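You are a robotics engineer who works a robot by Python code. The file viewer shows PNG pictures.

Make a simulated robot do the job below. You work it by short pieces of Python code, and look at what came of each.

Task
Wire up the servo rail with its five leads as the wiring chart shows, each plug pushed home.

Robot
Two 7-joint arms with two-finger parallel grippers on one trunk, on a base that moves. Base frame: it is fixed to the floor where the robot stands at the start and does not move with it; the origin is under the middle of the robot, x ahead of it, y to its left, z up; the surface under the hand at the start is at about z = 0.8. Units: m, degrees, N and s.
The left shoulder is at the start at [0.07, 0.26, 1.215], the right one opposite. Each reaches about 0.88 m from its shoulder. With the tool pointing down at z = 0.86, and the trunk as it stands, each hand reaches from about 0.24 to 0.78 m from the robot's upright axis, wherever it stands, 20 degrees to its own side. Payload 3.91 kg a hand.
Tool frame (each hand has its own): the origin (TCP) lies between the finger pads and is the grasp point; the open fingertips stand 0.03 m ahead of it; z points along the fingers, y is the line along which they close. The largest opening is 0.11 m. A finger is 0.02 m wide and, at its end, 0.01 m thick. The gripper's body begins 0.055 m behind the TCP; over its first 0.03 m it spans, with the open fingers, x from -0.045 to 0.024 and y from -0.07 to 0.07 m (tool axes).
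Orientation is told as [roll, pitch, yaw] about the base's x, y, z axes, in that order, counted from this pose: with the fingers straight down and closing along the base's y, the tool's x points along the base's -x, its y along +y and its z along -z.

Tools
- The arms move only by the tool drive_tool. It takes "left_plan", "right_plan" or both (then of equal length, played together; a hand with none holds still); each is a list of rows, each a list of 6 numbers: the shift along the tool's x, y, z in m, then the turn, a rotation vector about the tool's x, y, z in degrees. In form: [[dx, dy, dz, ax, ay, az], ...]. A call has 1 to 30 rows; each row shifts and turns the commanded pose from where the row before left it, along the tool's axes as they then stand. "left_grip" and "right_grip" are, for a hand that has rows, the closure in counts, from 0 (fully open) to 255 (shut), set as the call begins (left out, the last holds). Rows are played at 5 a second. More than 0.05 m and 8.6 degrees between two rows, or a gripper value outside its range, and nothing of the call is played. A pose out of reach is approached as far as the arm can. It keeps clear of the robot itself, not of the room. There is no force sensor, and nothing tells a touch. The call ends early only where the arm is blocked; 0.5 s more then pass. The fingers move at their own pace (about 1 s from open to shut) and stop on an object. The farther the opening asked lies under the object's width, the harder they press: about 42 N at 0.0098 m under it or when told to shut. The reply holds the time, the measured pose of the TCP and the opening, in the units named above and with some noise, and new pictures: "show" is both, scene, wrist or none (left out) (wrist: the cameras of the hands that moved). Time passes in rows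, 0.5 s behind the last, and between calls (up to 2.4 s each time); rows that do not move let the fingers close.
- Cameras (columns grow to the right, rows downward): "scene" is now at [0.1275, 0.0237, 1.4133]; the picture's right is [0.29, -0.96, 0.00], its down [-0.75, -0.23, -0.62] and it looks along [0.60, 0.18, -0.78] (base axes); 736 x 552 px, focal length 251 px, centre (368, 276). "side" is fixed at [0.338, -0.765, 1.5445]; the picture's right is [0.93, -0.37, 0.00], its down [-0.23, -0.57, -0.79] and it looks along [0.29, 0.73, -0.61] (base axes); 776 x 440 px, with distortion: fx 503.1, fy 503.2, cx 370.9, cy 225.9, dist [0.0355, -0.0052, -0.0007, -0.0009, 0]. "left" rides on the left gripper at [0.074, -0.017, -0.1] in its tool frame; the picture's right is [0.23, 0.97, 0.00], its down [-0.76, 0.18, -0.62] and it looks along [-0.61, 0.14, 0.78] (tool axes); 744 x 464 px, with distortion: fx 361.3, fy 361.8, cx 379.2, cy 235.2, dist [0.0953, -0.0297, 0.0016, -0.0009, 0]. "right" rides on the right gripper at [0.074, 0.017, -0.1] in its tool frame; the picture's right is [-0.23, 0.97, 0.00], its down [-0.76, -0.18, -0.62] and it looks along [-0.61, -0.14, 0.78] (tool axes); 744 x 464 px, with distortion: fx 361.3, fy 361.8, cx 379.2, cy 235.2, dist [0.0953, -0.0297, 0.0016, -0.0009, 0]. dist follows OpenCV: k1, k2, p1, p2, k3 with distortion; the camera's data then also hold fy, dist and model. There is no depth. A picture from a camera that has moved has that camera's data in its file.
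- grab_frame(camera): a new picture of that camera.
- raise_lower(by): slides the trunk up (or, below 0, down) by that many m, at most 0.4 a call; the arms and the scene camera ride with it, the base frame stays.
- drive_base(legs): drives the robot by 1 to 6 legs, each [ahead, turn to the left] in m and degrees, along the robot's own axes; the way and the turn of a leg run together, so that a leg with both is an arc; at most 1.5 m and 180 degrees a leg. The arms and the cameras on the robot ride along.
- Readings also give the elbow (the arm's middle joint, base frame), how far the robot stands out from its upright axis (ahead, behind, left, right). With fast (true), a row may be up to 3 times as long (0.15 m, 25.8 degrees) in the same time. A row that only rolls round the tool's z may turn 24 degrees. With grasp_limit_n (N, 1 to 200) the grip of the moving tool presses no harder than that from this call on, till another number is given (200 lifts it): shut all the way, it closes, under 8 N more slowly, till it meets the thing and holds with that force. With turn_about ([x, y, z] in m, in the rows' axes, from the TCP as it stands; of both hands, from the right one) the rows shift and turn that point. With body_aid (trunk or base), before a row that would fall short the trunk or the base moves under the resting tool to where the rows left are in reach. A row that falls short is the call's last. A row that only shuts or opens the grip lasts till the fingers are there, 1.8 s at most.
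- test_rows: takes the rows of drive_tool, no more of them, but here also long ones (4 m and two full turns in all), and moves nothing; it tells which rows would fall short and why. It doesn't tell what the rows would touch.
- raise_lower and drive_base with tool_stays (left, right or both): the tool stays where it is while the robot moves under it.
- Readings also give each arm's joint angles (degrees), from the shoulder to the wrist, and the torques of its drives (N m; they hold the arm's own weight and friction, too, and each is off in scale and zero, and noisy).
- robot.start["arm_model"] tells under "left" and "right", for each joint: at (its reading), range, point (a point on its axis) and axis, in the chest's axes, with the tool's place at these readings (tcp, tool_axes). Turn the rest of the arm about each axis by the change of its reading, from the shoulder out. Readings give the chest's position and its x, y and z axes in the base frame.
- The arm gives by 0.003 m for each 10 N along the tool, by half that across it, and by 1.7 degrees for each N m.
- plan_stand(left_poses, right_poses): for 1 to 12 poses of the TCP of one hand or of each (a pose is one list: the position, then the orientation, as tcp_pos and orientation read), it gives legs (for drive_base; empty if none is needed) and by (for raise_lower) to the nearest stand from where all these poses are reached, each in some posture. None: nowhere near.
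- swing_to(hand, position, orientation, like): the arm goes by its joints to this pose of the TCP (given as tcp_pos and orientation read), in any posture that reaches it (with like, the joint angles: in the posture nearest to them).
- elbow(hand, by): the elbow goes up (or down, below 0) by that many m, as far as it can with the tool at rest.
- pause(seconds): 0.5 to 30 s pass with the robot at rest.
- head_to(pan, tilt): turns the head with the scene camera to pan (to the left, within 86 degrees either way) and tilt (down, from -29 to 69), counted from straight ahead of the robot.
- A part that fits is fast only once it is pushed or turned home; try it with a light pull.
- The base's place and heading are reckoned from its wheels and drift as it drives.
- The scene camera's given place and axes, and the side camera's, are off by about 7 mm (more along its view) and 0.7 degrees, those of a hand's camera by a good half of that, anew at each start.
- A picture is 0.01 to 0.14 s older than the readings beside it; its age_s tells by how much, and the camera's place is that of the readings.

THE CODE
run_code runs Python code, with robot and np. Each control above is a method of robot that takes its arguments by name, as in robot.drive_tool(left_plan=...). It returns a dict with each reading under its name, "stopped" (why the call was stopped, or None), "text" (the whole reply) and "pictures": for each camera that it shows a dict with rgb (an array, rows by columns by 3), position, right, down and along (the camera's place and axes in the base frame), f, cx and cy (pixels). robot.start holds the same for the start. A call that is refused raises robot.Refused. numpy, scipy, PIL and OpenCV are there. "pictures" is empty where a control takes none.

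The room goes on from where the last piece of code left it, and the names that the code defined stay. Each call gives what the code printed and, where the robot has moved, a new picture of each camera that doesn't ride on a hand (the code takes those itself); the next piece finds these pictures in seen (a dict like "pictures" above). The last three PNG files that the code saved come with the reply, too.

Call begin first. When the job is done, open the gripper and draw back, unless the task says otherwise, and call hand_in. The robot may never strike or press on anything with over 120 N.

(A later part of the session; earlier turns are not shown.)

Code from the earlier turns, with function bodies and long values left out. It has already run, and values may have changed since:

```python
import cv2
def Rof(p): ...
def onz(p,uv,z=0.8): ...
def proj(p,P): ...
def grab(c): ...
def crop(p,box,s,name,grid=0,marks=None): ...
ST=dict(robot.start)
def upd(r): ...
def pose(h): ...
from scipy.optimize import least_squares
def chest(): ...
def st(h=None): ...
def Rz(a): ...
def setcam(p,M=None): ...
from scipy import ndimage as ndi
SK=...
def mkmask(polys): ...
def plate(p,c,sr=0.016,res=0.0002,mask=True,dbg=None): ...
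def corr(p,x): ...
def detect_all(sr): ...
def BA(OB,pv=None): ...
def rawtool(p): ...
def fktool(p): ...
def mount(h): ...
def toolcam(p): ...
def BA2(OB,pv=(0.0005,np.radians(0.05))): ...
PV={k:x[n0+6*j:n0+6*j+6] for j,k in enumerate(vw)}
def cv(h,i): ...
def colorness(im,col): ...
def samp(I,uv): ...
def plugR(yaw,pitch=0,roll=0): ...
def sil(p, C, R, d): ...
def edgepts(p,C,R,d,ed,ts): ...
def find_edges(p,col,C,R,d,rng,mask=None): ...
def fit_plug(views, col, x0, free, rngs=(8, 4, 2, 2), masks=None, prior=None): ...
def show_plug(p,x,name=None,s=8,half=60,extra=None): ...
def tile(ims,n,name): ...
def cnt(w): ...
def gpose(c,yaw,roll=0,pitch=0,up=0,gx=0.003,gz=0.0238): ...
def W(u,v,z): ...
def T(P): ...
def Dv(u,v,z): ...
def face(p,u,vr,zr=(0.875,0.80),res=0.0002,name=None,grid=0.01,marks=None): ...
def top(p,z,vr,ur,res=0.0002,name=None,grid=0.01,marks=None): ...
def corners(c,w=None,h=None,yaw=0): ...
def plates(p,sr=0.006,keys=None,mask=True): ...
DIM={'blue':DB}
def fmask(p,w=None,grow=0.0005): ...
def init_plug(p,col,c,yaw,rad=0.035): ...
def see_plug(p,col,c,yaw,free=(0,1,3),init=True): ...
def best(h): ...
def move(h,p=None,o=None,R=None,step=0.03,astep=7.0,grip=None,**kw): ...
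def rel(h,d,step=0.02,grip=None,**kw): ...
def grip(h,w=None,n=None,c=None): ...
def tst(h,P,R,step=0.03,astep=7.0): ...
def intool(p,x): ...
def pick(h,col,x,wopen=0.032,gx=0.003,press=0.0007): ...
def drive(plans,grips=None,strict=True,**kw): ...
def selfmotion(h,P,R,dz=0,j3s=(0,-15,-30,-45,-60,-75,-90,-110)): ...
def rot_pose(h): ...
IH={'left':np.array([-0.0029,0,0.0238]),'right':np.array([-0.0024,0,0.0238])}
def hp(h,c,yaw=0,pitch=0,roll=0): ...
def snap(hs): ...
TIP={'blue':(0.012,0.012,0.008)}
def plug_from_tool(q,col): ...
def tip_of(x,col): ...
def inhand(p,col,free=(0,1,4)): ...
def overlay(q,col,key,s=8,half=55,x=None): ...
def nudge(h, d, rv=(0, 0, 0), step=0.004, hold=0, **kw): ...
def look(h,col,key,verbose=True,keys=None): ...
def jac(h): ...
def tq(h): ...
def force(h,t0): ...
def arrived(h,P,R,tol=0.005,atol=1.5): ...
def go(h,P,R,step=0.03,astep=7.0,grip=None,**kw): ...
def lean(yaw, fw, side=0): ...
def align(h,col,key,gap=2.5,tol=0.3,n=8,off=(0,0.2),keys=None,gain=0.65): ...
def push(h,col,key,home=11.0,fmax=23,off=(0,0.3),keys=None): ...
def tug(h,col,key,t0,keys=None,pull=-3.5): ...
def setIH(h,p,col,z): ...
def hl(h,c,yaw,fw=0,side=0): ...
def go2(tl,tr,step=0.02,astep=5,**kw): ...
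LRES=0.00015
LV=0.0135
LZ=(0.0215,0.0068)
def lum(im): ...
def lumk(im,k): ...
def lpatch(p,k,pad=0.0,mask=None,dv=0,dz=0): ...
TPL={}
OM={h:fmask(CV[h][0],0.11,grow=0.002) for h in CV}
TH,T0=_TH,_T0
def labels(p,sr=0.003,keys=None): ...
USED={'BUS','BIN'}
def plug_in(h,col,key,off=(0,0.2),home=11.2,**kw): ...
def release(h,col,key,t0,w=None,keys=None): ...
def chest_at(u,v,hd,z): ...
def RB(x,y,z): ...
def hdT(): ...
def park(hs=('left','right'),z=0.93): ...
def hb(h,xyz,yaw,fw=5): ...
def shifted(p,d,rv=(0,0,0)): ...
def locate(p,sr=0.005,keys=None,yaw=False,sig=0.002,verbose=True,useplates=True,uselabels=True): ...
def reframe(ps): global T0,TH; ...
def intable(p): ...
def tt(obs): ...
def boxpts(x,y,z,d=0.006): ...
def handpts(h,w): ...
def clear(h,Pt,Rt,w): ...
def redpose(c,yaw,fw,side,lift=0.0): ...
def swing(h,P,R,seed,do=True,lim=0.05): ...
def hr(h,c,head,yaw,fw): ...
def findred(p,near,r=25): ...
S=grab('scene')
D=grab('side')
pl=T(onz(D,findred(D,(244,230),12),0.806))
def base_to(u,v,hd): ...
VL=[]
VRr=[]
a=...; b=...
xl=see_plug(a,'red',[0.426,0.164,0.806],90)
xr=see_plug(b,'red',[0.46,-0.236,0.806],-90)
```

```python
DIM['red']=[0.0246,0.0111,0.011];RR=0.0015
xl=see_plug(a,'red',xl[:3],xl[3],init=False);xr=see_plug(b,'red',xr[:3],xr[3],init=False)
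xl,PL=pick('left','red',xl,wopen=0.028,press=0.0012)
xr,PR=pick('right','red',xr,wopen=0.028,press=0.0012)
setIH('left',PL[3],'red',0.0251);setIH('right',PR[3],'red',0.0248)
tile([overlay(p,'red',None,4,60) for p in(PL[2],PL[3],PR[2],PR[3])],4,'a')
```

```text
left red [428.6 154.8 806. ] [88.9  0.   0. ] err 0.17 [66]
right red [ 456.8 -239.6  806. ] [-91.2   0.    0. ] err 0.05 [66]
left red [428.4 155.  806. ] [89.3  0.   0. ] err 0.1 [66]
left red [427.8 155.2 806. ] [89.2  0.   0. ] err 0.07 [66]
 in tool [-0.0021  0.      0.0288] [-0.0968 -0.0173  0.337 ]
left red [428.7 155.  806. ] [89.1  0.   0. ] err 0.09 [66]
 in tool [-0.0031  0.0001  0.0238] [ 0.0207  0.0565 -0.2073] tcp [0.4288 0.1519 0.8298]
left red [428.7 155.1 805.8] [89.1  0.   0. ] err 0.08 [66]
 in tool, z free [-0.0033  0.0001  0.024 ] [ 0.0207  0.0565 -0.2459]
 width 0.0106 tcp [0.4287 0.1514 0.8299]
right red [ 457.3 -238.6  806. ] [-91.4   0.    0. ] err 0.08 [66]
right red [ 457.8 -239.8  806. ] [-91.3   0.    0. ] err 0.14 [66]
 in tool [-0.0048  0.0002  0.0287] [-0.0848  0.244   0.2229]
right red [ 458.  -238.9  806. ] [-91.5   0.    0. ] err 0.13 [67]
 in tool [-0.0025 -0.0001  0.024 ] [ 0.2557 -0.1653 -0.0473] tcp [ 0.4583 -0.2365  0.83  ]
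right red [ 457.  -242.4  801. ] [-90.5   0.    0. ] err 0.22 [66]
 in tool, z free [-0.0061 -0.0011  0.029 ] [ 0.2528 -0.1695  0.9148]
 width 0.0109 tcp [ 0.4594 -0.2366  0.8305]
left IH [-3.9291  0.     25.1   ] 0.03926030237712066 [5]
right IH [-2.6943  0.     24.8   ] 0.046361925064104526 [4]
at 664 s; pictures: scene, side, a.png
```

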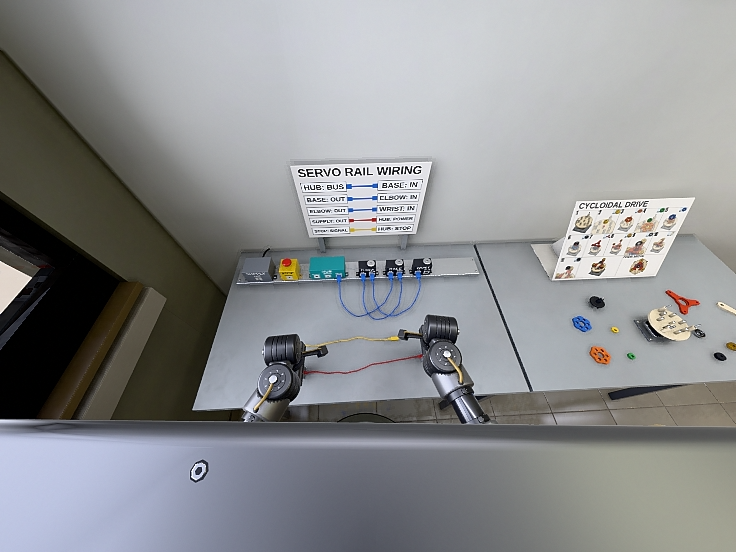

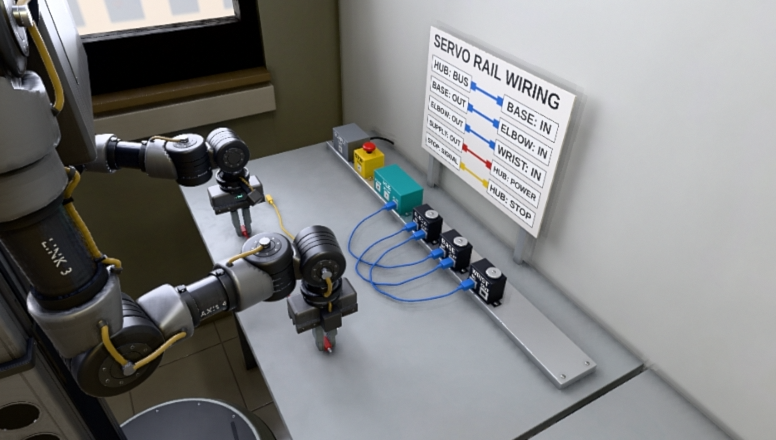

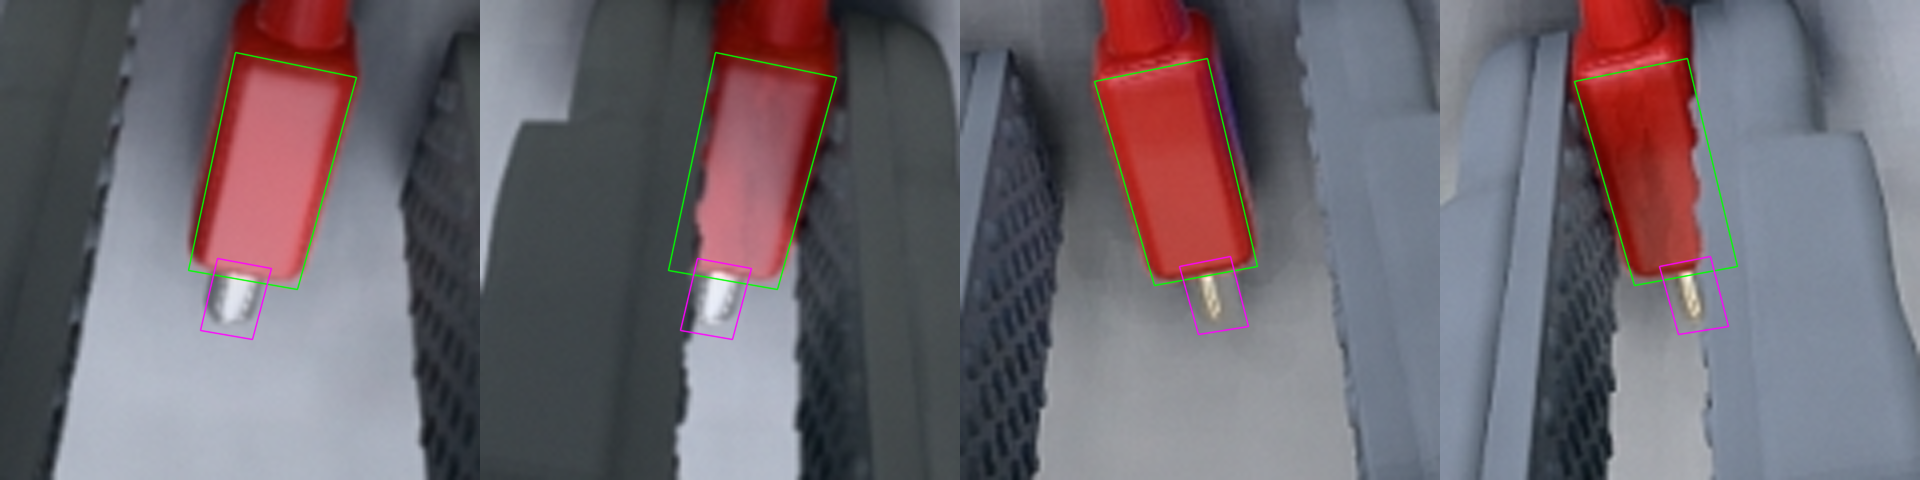

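```python
go2(hl('left',[0.43,0.15,0.885],90,5),hl('right',[0.458,-0.235,0.885],-90,5),step=0.015)
go2(hb('left',(0.38,0.188,0.905),85,10),hb('right',(0.38,-0.188,0.905),-85,10))
b0=T([*ST['robot x, y, heading'][:2],0]);L=(0.055-b0[1])/np.sin(np.radians(30))
upd(robot.drive_base(legs=[[0,float(-30-hdT())],[float(-L),0]]));print(hdT(),T([*ST['robot x, y, heading'][:2],0]))
base_to(0.21,0.07,14);st();print(ST['stands out'],[T(pose(h)[0]) for h in('left','right')])
upd(robot.head_to(pan=10,tilt=55))
```

```text
-29.8769410777698 [-0.0424  0.0588  0.0004]
legs [[0, np.float64(32.413695686480914)], [0.25260165013654273, 0], [0, np.float64(11.463245391288883)]]
14.6230589222302 [0.2174 0.0699 0.0004]
left [0.4901, 0.4007, 0.929] [-10.2, -0.7, 106.4] w 0.0106 q [-1.8, 13.5, -33.4, 115.9, 28.0, -99.4, 92.7] el [0.1633, 0.4275, 1.0542]
right [0.6282, 0.0579, 0.9294] [9.9, -0.9, -63.9] w 0.0107 q [-1.7, 12.9, -32.4, 115.7, 26.4, -100.1, 93.6] el [0.405, -0.1838, 1.0512]
[0.426, 0.284, 0.403, 0.4] [array([0.5345, 0.3404, 0.9294]), array([ 0.6306, -0.0165,  0.9298])]
at 676 s; pictures: scene, side
```

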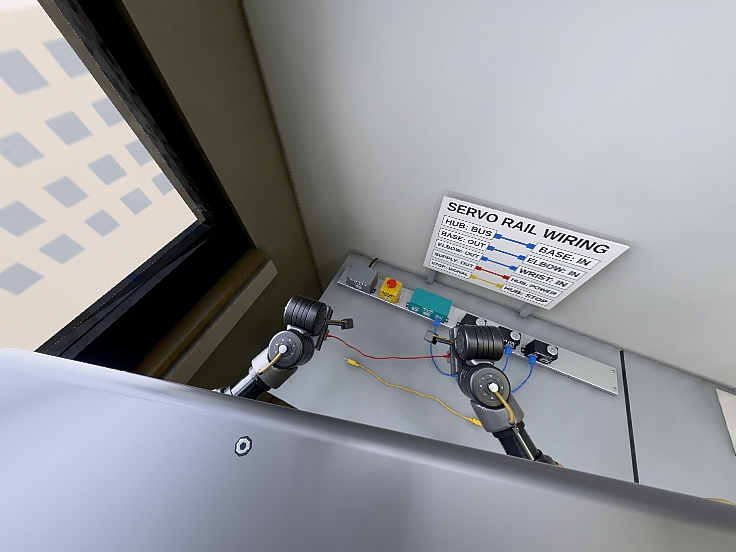

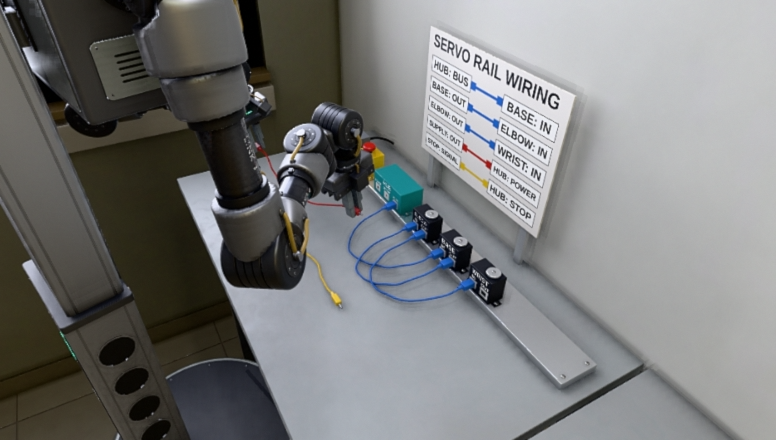

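```python
go2(hl('left',[0.66,0.365,0.89],55,8),hl('right',[0.68,0.04,0.895],-45,8));st()
go2(hl('left',[0.705,0.335,0.868],5,3),hl('right',[0.705,0.085,0.882],-3,4))
r=upd(robot.raise_lower(by=-0.03,tool_stays='both'));st()
a,b=snap(['left','right']);tile([a['rgb'],b['rgb']],2,'a')
reframe([a,b])
for p in(a,b): locate(p)
```

```text
left [0.6053, 0.4354, 0.916] [-6.4, -4.4, 61.9] w 0.0106 q [11.0, -1.5, -14.2, 92.8, 11.4, -96.0, 43.4] el [0.2789, 0.3782, 1.0631]
right [0.6654, 0.1213, 0.9167] [5.5, -5.3, -38.4] w 0.0107 q [7.5, 5.3, -32.0, 101.4, 17.2, -100.1, 74.7] el [0.4448, -0.1156, 1.0538]
left [0.6552, 0.4143, 0.8921] [0.0, -3.2, 12.0] w 0.0106 q [19.8, -5.4, -11.4, 80.1, -9.6, -97.5, 12.7] el [0.3375, 0.3777, 1.0535]
right [0.685, 0.1662, 0.9089] [0.2, -4.4, 4.0] w 0.0107 q [12.9, -2.7, -24.4, 94.3, 0.4, -103.9, 41.6] el [0.4594, -0.0578, 1.0339]
left shift(uvz mm) [ -2.13 -10.43  -1.34] rot [ 0.02 -0.01 -0.27] {'SIG': 0.08, 'sig': 0.04}
right shift(uvz mm) [-3.49 -5.45 -0.28] rot [-0.24 -0.   -0.31] {'SIG': 0.24, 'POW': 0.27, 'sig': 0.18, 'pow': 0.17, 'ein': 0.08, 'eout': 0.07, 'bin': 0.05}
TH 7.166828396234458 T0 [ 0.0035  0.0036 -0.0004]
left shift(uvz mm) [-0.21 -2.26 -1.04] rot [ 0.02 -0.01 -0.02] {'SIG': 0.09, 'sig': 0.05}
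right shift(uvz mm) [-0.04  2.46 -0.27] rot [-0.23  0.   -0.01] {'SIG': 0.24, 'POW': 0.28, 'sig': 0.17, 'pow': 0.19, 'ein': 0.08, 'eout': 0.08, 'bin': 0.05, 'bout': 0.04}
at 683 s; pictures: scene, side, a.png
```

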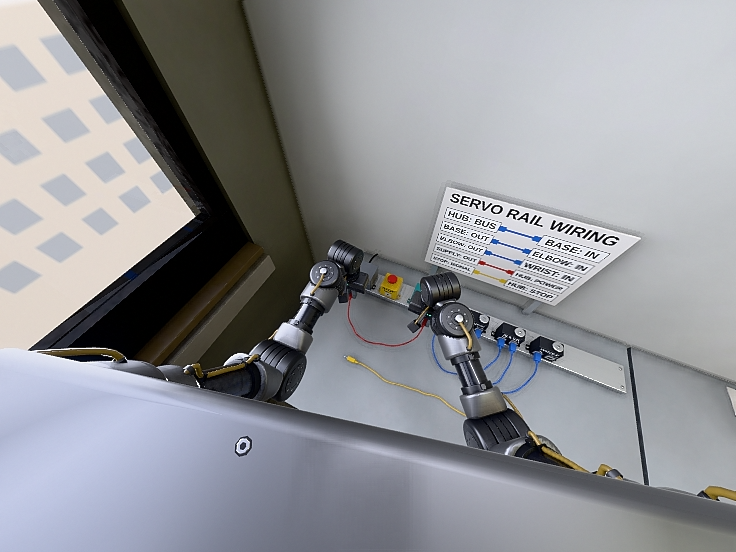

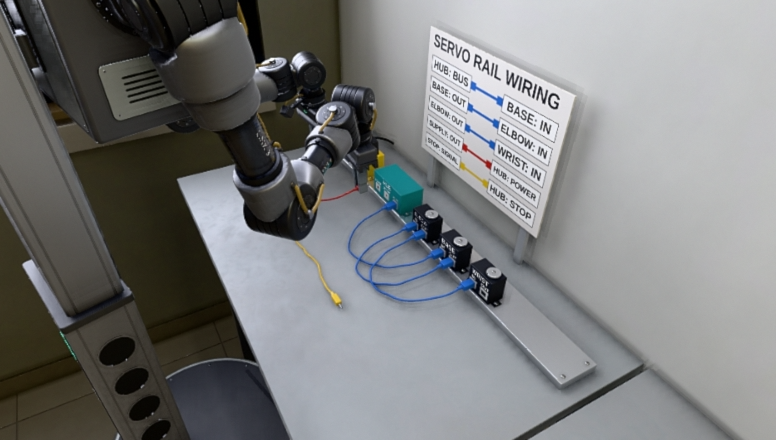

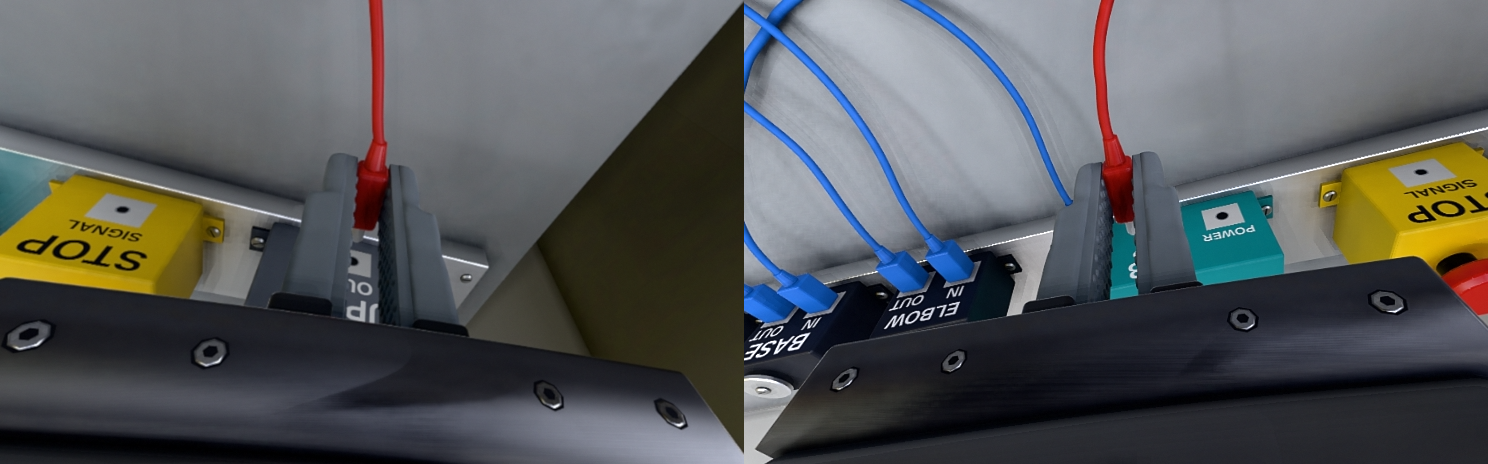

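```python
def hole(q,key,r0,name=None):
    u,v,z=SK[key];res=0.00005;hw=0.008
    im=face(q,u,(v+hw,v-hw),(z+hw,z-hw),res,grid=0);g=ndi.gaussian_filter(im.astype(float).mean(2),2)
    m=dict(q);m['rgb']=np.where(fmask(q,grow=0.0006)>0,0,255).astype(np.uint8);ok=face(m,u,(v+hw,v-hw),(z+hw,z-hw),res,grid=0)>250
    c=np.array([hw/res,hw/res]);
    for it in range(3):
        pts=[]
        for a in np.radians(np.arange(0,360,6)):
            rr=np.arange((r0-0.0016)/res,(r0+0.0016)/res);P=c+np.outer(rr,[np.cos(a),np.sin(a)])
            if samp(ok.astype(float),P).min()<1: continue
            pr=samp(g,P);d=np.gradient(pr)
            if pr[-1]-pr[0]<25: continue
            w=np.clip(d-0.4*d.max(),0,None);pts.append((P*w[:,None]).sum(0)/w.sum())
        if len(pts)<15: print('hole not seen');return None,im
        pts=np.array(pts);s=least_squares(lambda y:np.r_[np.linalg.norm(pts-y[:2],axis=1)-y[2],(y[2]-r0/res)*1.0],np.r_[c,r0/res],loss='soft_l1',f_scale=3);c=s.x[:2]
    d=np.array([hw-c[0]*res,hw-c[1]*res]);print(key,'hole off (v,z mm)',(d*1000).round(2),'r',round(s.x[2]*res*1000,2),'n',len(pts))
    im=im.copy();cv2.circle(im,tuple(int(k) for k in c),int(s.x[2]),(0,255,0),1);return d,im
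go('left',*hp('left',[0.728,SK['SUP'][1],0.85]),step=0.01)
go('left',*hp('left',[0.731,SK['SUP'][1]+0.001,0.838]),step=0.006)
q,x,e=look('left','red','SUP');d,im=hole(q,'SUP',0.00325);inhand(q,'red',(0,))
tile([overlay(q,'red','SUP',5,60),im,q['rgb']],3,'a');tile([overlay(q,'red','SUP',5,60),im],2,'b')
```

```text
SUP tip [-13.43  -2.2    1.29] ypr [ 0.2   0.25 -0.17] w 0.0106 shift [-0.6 -2.8  0.3] {'SIG': 0.05, 'sig': 0.03}
hole not seen
 in hand [-3.73  0.   25.1 ] [ 0.  0. -0.] 0.1 [5]
at 686 s; pictures: scene, side, b.png
```

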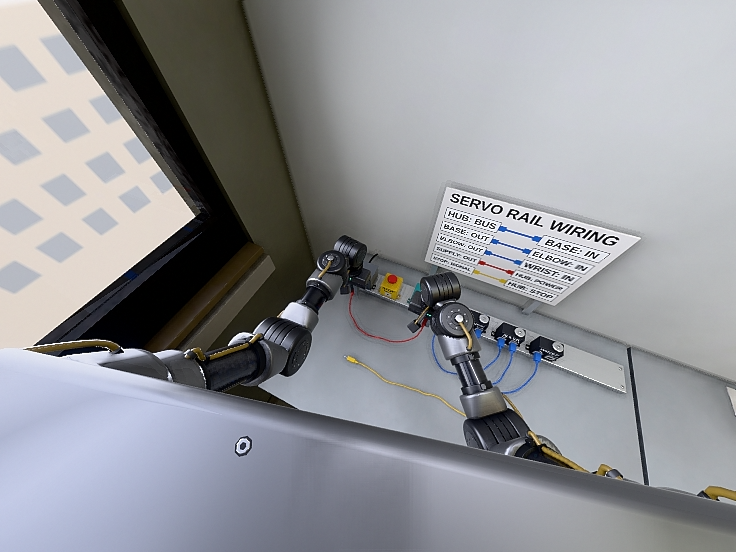

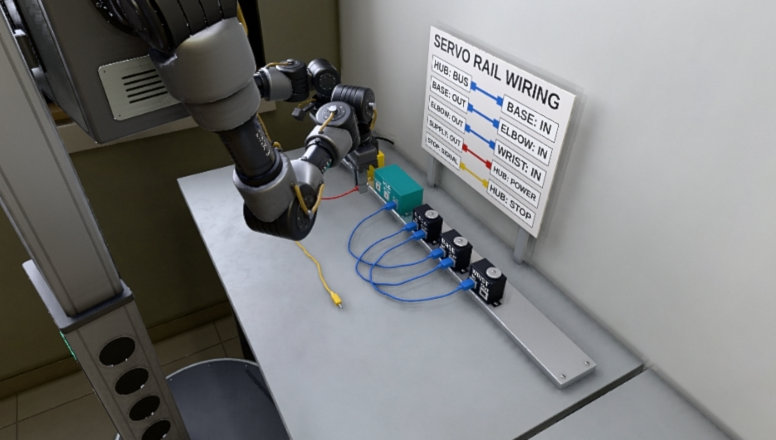

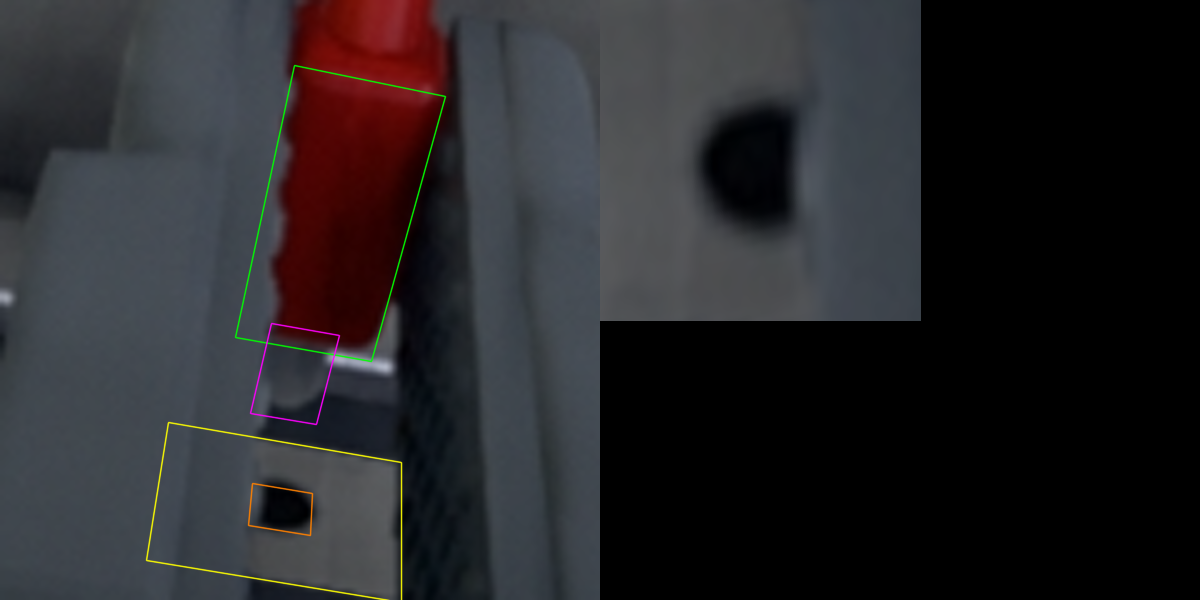

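```python
IH['left'][0]=-0.0038
ok,t0=plug_in('left','red','SUP',off=(-0.2,0.0),home=8.8)
```

```text
SUP tip [-13.39  -2.14   1.32] ypr [ 0.21  0.23 -0.15] w 0.0106 shift [-0.6 -2.7  0.3] {'SIG': 0.06, 'sig': 0.04}
SUP tip [-4.2   1.21  1.54] ypr [ 0.18  0.28 -0.18] w 0.0106 shift [-1.1 -1.5  0.2] {'sig': 0.01}
SUP tip [-2.78 -0.6   0.6 ] ypr [ 0.26 -0.25 -0.08] w 0.0106 shift [-1.3 -2.1  0.4] {'sig': 0.02}
SUP tip [-2.49 -0.69 -0.48] ypr [-0.32  0.28 -0.27] w 0.0106 shift [-1.5 -1.4 -0.1] {'sig': 0.02}
SUP tip [-2.41 -0.26  0.42] ypr [ 0.14 -0.06 -0.06] w 0.0106 shift [-1.3 -1.5  0.1] {'sig': 0.02}
SUP tip [-2.4  -0.29  0.46] ypr [ 0.14 -0.06 -0.06] w 0.0106 shift [-1.3 -1.5  0.1] {'sig': 0.02}
SUP tip [-2.41 -0.28  0.4 ] ypr [ 0.14 -0.06 -0.06] w 0.0106 shift [-1.3 -1.5  0.1] {'sig': 0.02}
SUP tip [-3.23 -0.75  0.01] ypr [ 0.23 -0.07 -0.06] w 0.0106 shift [-1.3 -1.4 -0. ] {'sig': 0.01}
SUP tip [-0.99  0.12 -0.14] F [-0.2 -0.5  0.9] pitch -0.08
nothing to locate by
Traceback (most recent call last):
  File "code97", line 3, in <module>
    ok,t0=plug_in('left','red','SUP',off=(-0.2,0.0),home=8.8)
          ~~~~~~~^^^^^^^^^^^^^^^^^^^^^^^^^^^^^^^^^^^^^^^^^^^^
  File "code53", line 5, in plug_in
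    ok,t0,q=push(h,col,key,home=home,off=off,**kw);ims.append(overlay(q,col,key,4,60));tile(ims,3,'a')
            ~~~~^^^^^^^^^^^^^^^^^^^^^^^^^^^^^^^^^^
  File "code47", line 10, in push
    q,x,e=look(h,col,key,verbose=False,keys=keys);F=force(h,t0);print(key,'tip',e.round(2),'F',F.round(1),'pitch',x[4].round(2))
          ~~~~^^^^^^^^^^^^^^^^^^^^^^^^^^^^^^^^^^^
  File "code33", line 10, in look
    if q is None: raise RuntimeError('no plates')
                  ^^^^^^^^^^^^^^^^^^^^^^^^^^^^^^^
RuntimeError: no plates
at 699 s; pictures: scene, side
```

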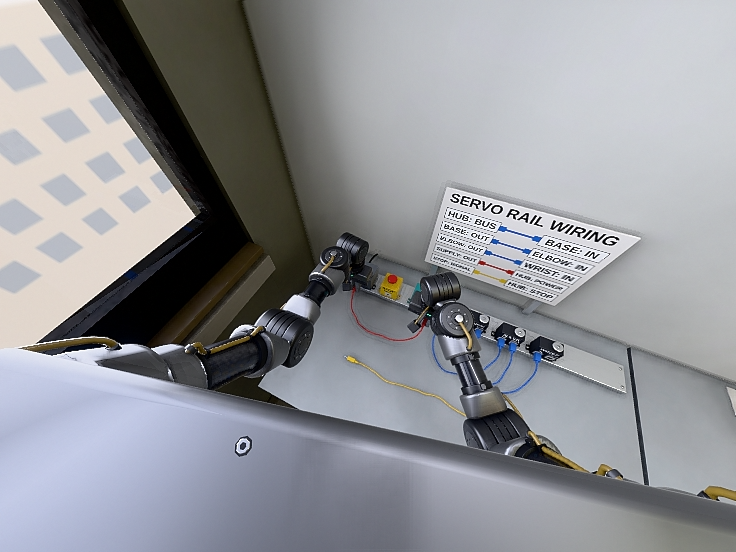

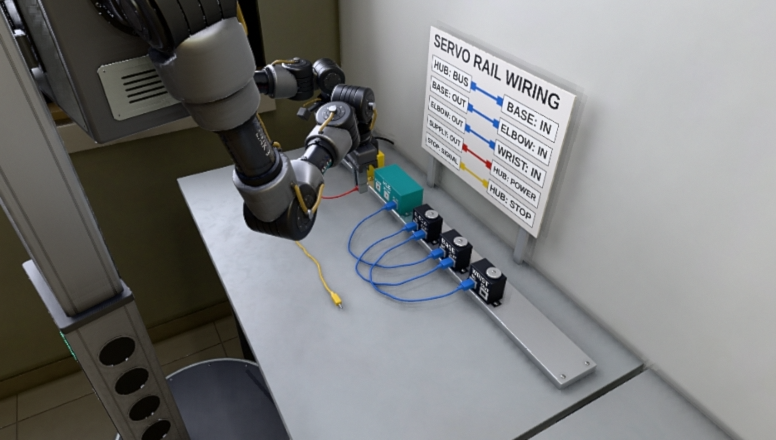

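```python
p=snap('left');print(force('left',t0) if False else '',ST['left_joint torques'])
q=shifted(p,Dv(-0.0013,-0.0015,0.0001));x=plug_from_tool(q,'red');print((tip_of(x,'red')-SK['SUP'])*1000)
print((W(*SK['SIG'])-p['position'])@Rof(p))
tile([p['rgb'],overlay(q,'red','SUP',5,60)],2,'a')
tile([face(q,0.767,(0.40,0.18),(0.88,0.80),res=0.00015)],1,'b')
```

```text
[20.1, -5.38, -1.22, 6.09, -0.07, 0.44, -0.25]
[1.5137 1.5934 0.2981]
[-0.1224 -0.0208  0.132 ]
at 699 s; pictures: scene, side, a.png, b.png
```

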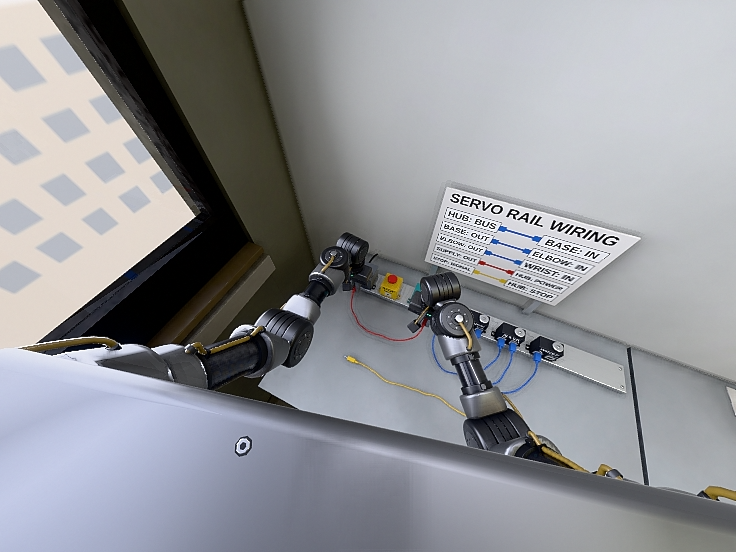

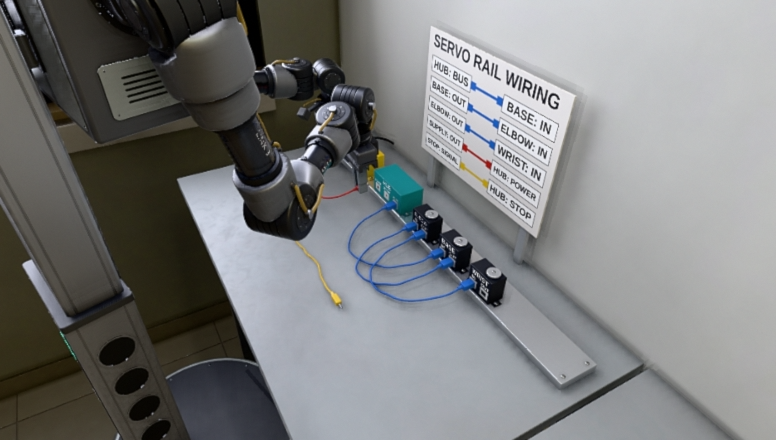

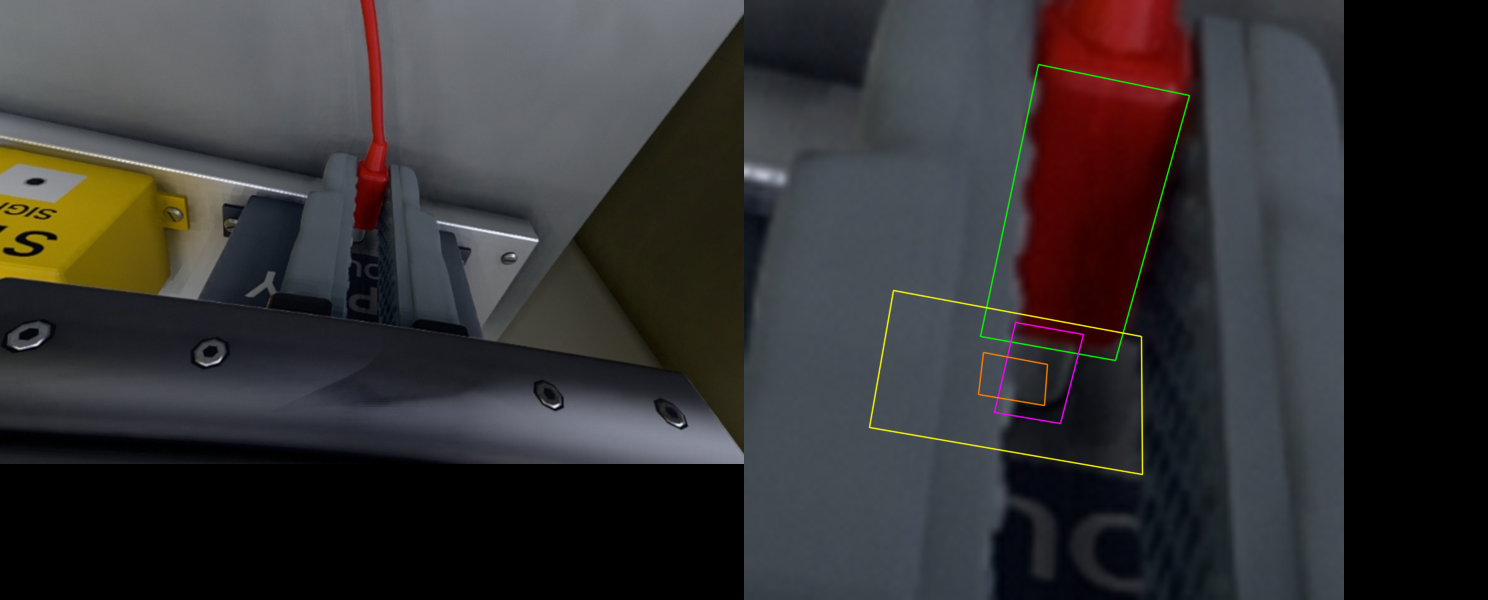

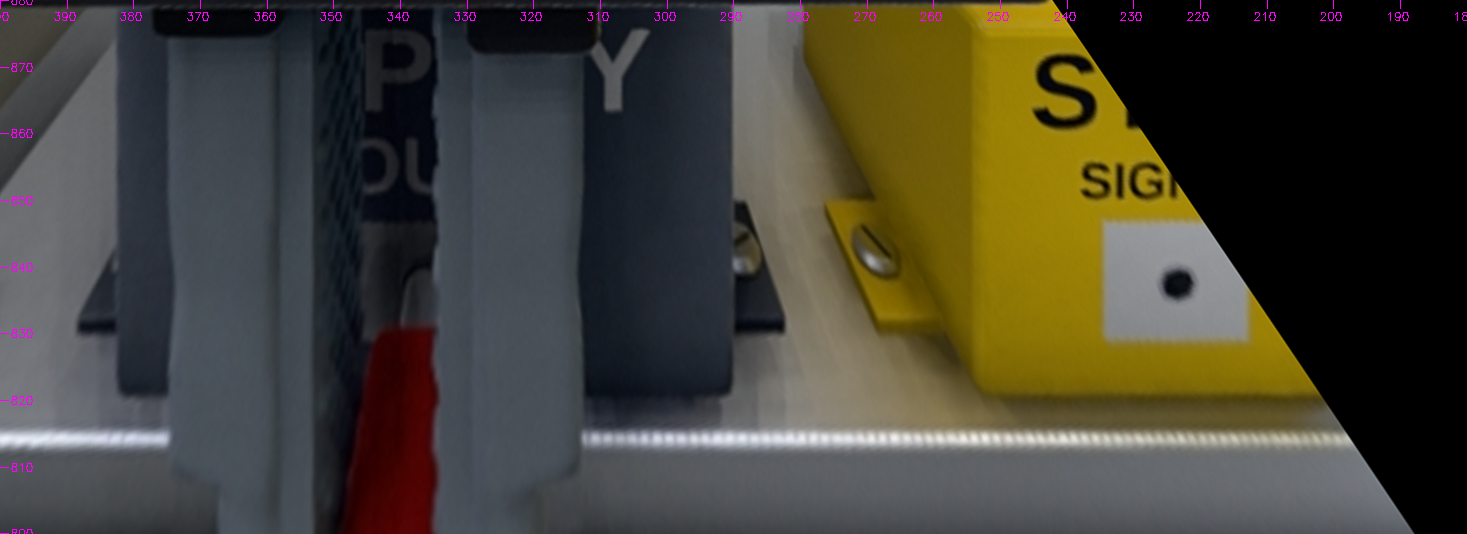

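```python
XK={'SUPY':[0.7671,0.309,0.8545],'STS':[0.7668,0.238,0.8505]}
_TH,_T0=TH,T0;TH,T0=6.8,np.zeros(3);ims=[]
SK.update(XK)
for k in XK:
    acc=[]
    for (h,i) in PV:
        q=cv(h,i);d=(W(*SK[k])-q['position'])@Rof(q)
        if d[2]<0.03 or abs(d[0]/d[2])>1.0: continue
        g,ok=lpatch(q,k,0,OM[h])
        if ok.all():
            t=T(q['position'])-SK[k];acc.append(((abs(t[0])/np.linalg.norm(t))/d[2]**2,(g-g.mean())/g.std()))
    acc.sort(key=lambda a:-a[0]);acc=acc[:4];print(k,len(acc))
    if acc: TPL[k]=(sum(w*g for w,g in acc)/sum(w for w,g in acc)).astype(np.float32);ims.append(np.repeat(np.clip(TPL[k]*60+110,0,255).astype(np.uint8)[...,None],3,2))
    else: SK.pop(k)
TH,T0=_TH,_T0;USED|=set(XK);tile(ims,2,'b')
def labels(p,sr=0.003,keys=None):
    n=int(round(sr/LRES));ob={};f=p['rgb'].astype(int)
    m=fmask(p,grow=0.0003)|cv2.dilate((((f[...,0]-f[...,1]>35)&(f[...,1]<0.45*f[...,0]))|((f[...,2]-f[...,0]>60)&(f[...,2]-f[...,1]>40))).astype(np.uint8),np.ones((3,3),np.uint8))
    for k in (keys or SK):
        d=(W(*SK[k])-p['position'])@Rof(p)
        if d[2]<0.03 or abs(d[0]/d[2])>1.15 or abs(d[1]/d[2])>0.7: continue
        g,ok=lpatch(p,k,n*LRES,m);t=TPL[k];H,Wd=t.shape;g=g[:H+2*n,:Wd+2*n];ok=ok[:H+2*n,:Wd+2*n].astype(np.float32)
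        if ok.mean()<0.15: continue
        g=g*ok;one=np.ones_like(t);cc=lambda a,b:cv2.matchTemplate(a,b,cv2.TM_CCORR).astype(float)
        N=cc(ok,one)+1e-6;Sg=cc(g,one);Sgg=cc(g*g,one);St=cc(ok,t);Stt=cc(ok,t*t);Sgt=cc(g,t)
        sc=(Sgt-Sg*St/N)/np.sqrt(np.clip((Sgg-Sg**2/N)*(Stt-St**2/N),1e-6,None));sc[N<0.2*t.size]=-1
        y,x=np.unravel_index(sc.argmax(),sc.shape)
        if sc.max()<0.78 or not(0<y<sc.shape[0]-1 and 0<x<sc.shape[1]-1): continue
        sub=lambda a,b,c:0.5*(a-c)/(a-2*b+c)
        if min(sc[y,x-1],sc[y,x+1],sc[y-1,x],sc[y+1,x])<0: continue
        X=x+sub(*sc[y,x-1:x+2])-n;Y=y+sub(*sc[y-1:y+2,x])-n
        w=ok[y:y+H,x:x+Wd]*np.hypot(*np.gradient(t));cy,cx=ndi.center_of_mass(w)
        c=np.array(SK[k])+[0,LV-cx*LRES,LZ[0]-cy*LRES]
        ob[k]=(c,proj(p,W(*(c+[0,-X*LRES,-Y*LRES]))),sc.max(),max(0.5,N[y,x]/t.size))
    return ob
BIAS={'left':np.array([-0.0011,-0.0021,0.0]),'right':np.array([0,0.002,-0.0003])}
def look(h,col,key,verbose=True,keys=None):
    p=snap(h);p=shifted(p,Dv(*BIAS[h]));q=locate(p,verbose=False,keys=keys,sig=0.0008)
    if q is None: q=p;q['d']=np.zeros(3);q['res']={}
    x=plug_from_tool(q,col);e=(tip_of(x,col)-SK[key])*1000
    if verbose: print(key,'tip',e.round(2),'ypr',x[3:6].round(2),'w',p['w'],'shift',(Rz(TH).T@q['d']*1000).round(1),q['res'])
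    return q,x,e
q,x,e=look('left','red','SUP');tile([overlay(q,'red','SUP',5,60)],1,'a')
```

```text
SUPY 2
STS 4
SUP tip [ 1.1   0.06 -0.07] ypr [ 0.25 -0.11  0.13] w 0.0106 shift [-0.6 -0.9 -0.3] {'sup': 0.19, 'sig': 0.13, 'supy': 0.25, 'sts': 0.12}
at 700 s; pictures: scene, side, b.png, a.png
```

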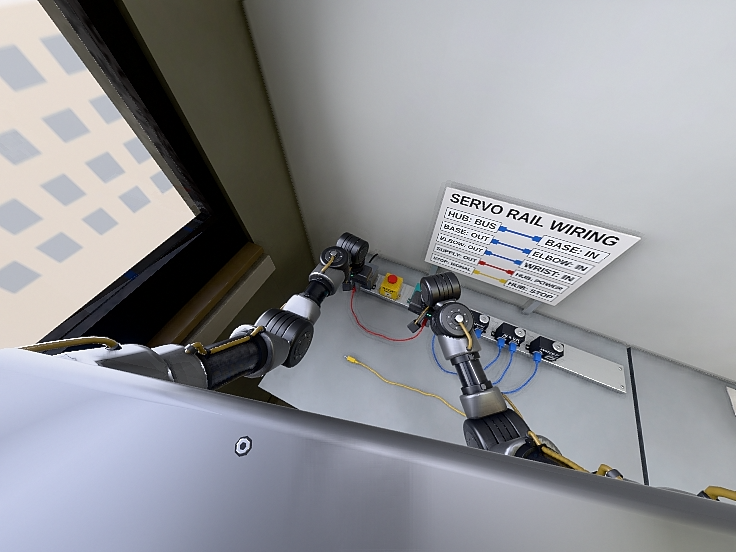

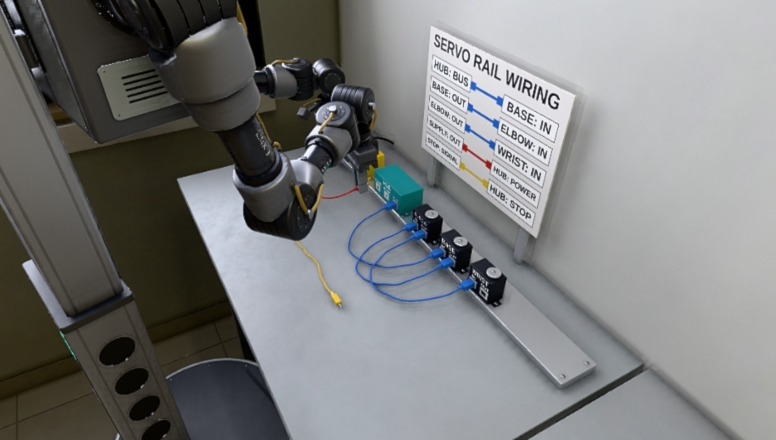

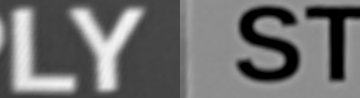

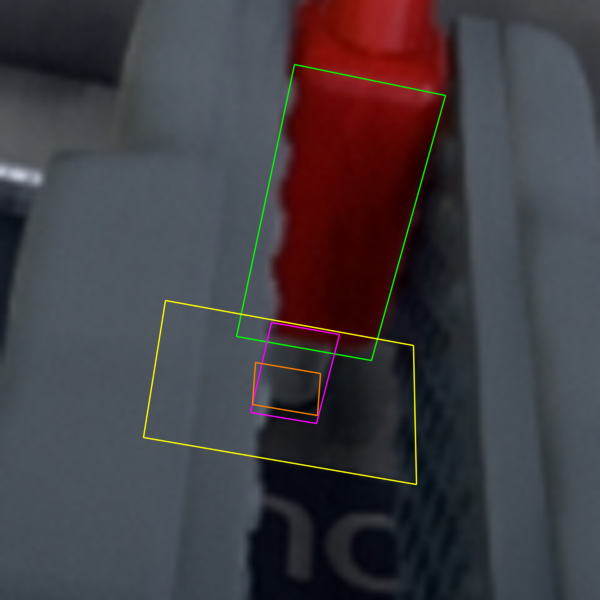

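```python
BIAS['left']=np.array([-0.0014,-0.0024,-0.0001])
ok,t0,q=push('left','red','SUP',home=8.8,off=(0,0));print(ok,q['res'])
tile([overlay(q,'red','SUP',5,60),q['rgb']],2,'a')
```

```text
SUP tip [ 2.75  0.08 -0.15] F [2.8 1.4 1.4] pitch 0.07
SUP tip [ 4.44  0.1  -0.13] F [ 6.4  0.8 -1.5] pitch 0.17
SUP tip [ 5.56  0.03 -0.29] F [10.8 -0.4 -1.8] pitch 0.4
SUP tip [ 9.36  0.13 -0.16] F [ 8.6  1.2 -0.7] pitch 0.33
SUP tip [ 9.46  0.13 -0.16] F [14.8  0.6 -2.1] pitch 0.48
SUP tip [ 9.51  0.1  -0.29] F [22.6  1.2 -3.6] pitch 0.81
SUP tip [ 9.51  0.11 -0.31] F [25.9  0.6 -6. ] pitch 0.88
 in hand [-4.01 -0.   25.1 ] [ 0.  0. -0.] 0.07 [2]
True {'sup': 0.04, 'sig': 0.11, 'supy': 0.18, 'sts': 0.18}
at 711 s; pictures: scene, side, a.png
```

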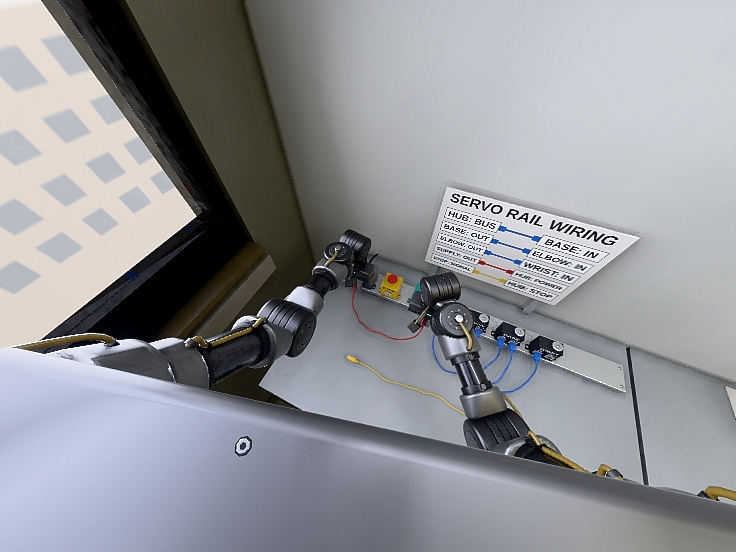

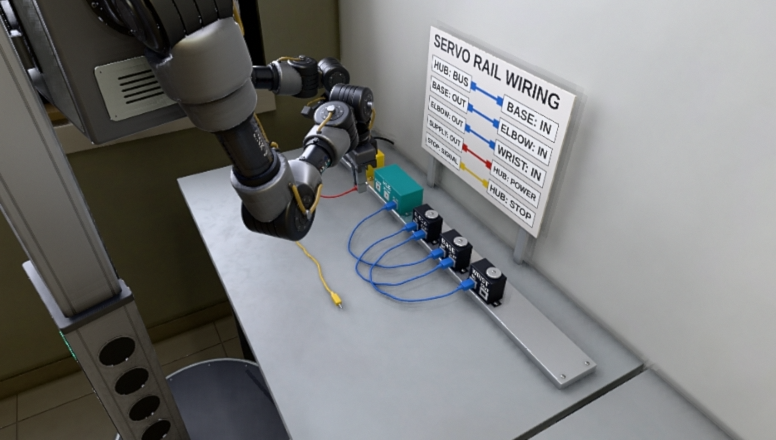

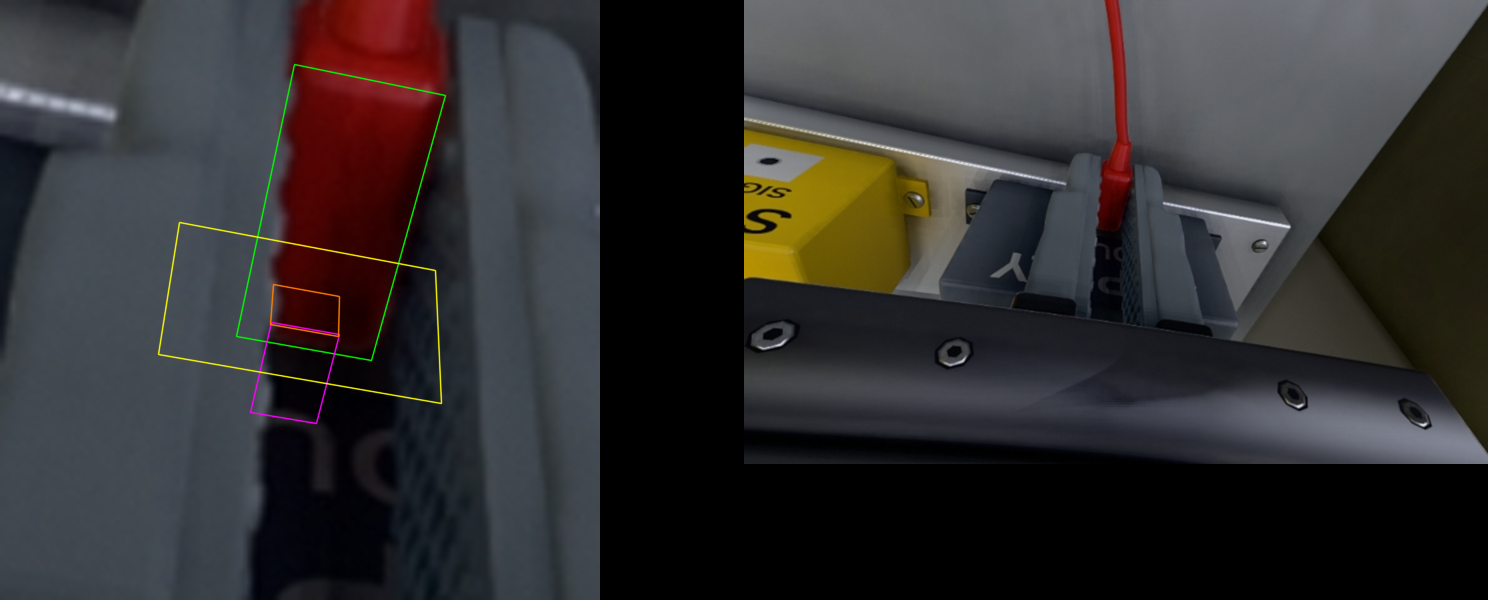

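```python
ok,q,x=tug('left','red','SUP',t0,pull=-4);assert ok
USED.add('SUP');qa=release('left','red','SUP',t0)
go('left',W(0.68,0.39,0.91),lean(8,12),step=0.015);st('left')
go('right',*hp('right',[0.725,SK['POW'][1],0.86]),step=0.01)
go('right',*hp('right',[0.731,SK['POW'][1]-0.002,0.838]),step=0.006)
q,x,e=look('right','red','POW');inhand(q,'red',(0,));st('right')
tile([overlay(q,'red','POW',5,60),q['rgb']],2,'a')
```

```text
pull: tip [ 9.45  0.13 -0.22] F [ 9.5 -1.1 -0.6]
  pull: tip [ 9.41  0.15 -0.08] F [ 3.   0.1 -0.4]
  pull: tip [ 9.39  0.13 -0.15] F [-4.4  0.6 -0.1]
  held True tip [ 9.47  0.11 -0.22] F [ 3.8  0.9 -2.4]
  last push: tip [ 9.5   0.13 -0.23] F [ 7.9  1.1 -0.9]
left red [755.  335.  836.6] [0. 0. 0.] err 0.45 [43]
  released tip [ 9.71  0.09 -0.12]
left [0.628, 0.475, 0.9098] [-1.9, -11.8, 15.3] w 0.0176 q [13.8, -4.2, -0.2, 92.3, -11.5, -94.7, 5.7] el [0.3001, 0.3786, 1.0377]
POW tip [-13.68  -0.57   0.42] ypr [-0.09 -0.11  0.23] w 0.0107 shift [-0.5 -0.7  0.5] {'SIG': 0.27, 'sig': 0.06, 'pow': 0.37, 'bus': 0.27, 'ein': 0.12, 'sts': 0.13}
 in hand [-2.74  0.   24.8 ] [ 0.  0. -0.] 0.06 [3]
right [0.7115, 0.2127, 0.8628] [0.4, -0.1, 7.1] w 0.0107 q [20.3, -8.5, -20.9, 72.6, -0.6, -94.2, 37.5] el [0.4885, -0.0061, 1.0589]
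at 726 s; pictures: scene, side, a.png
```

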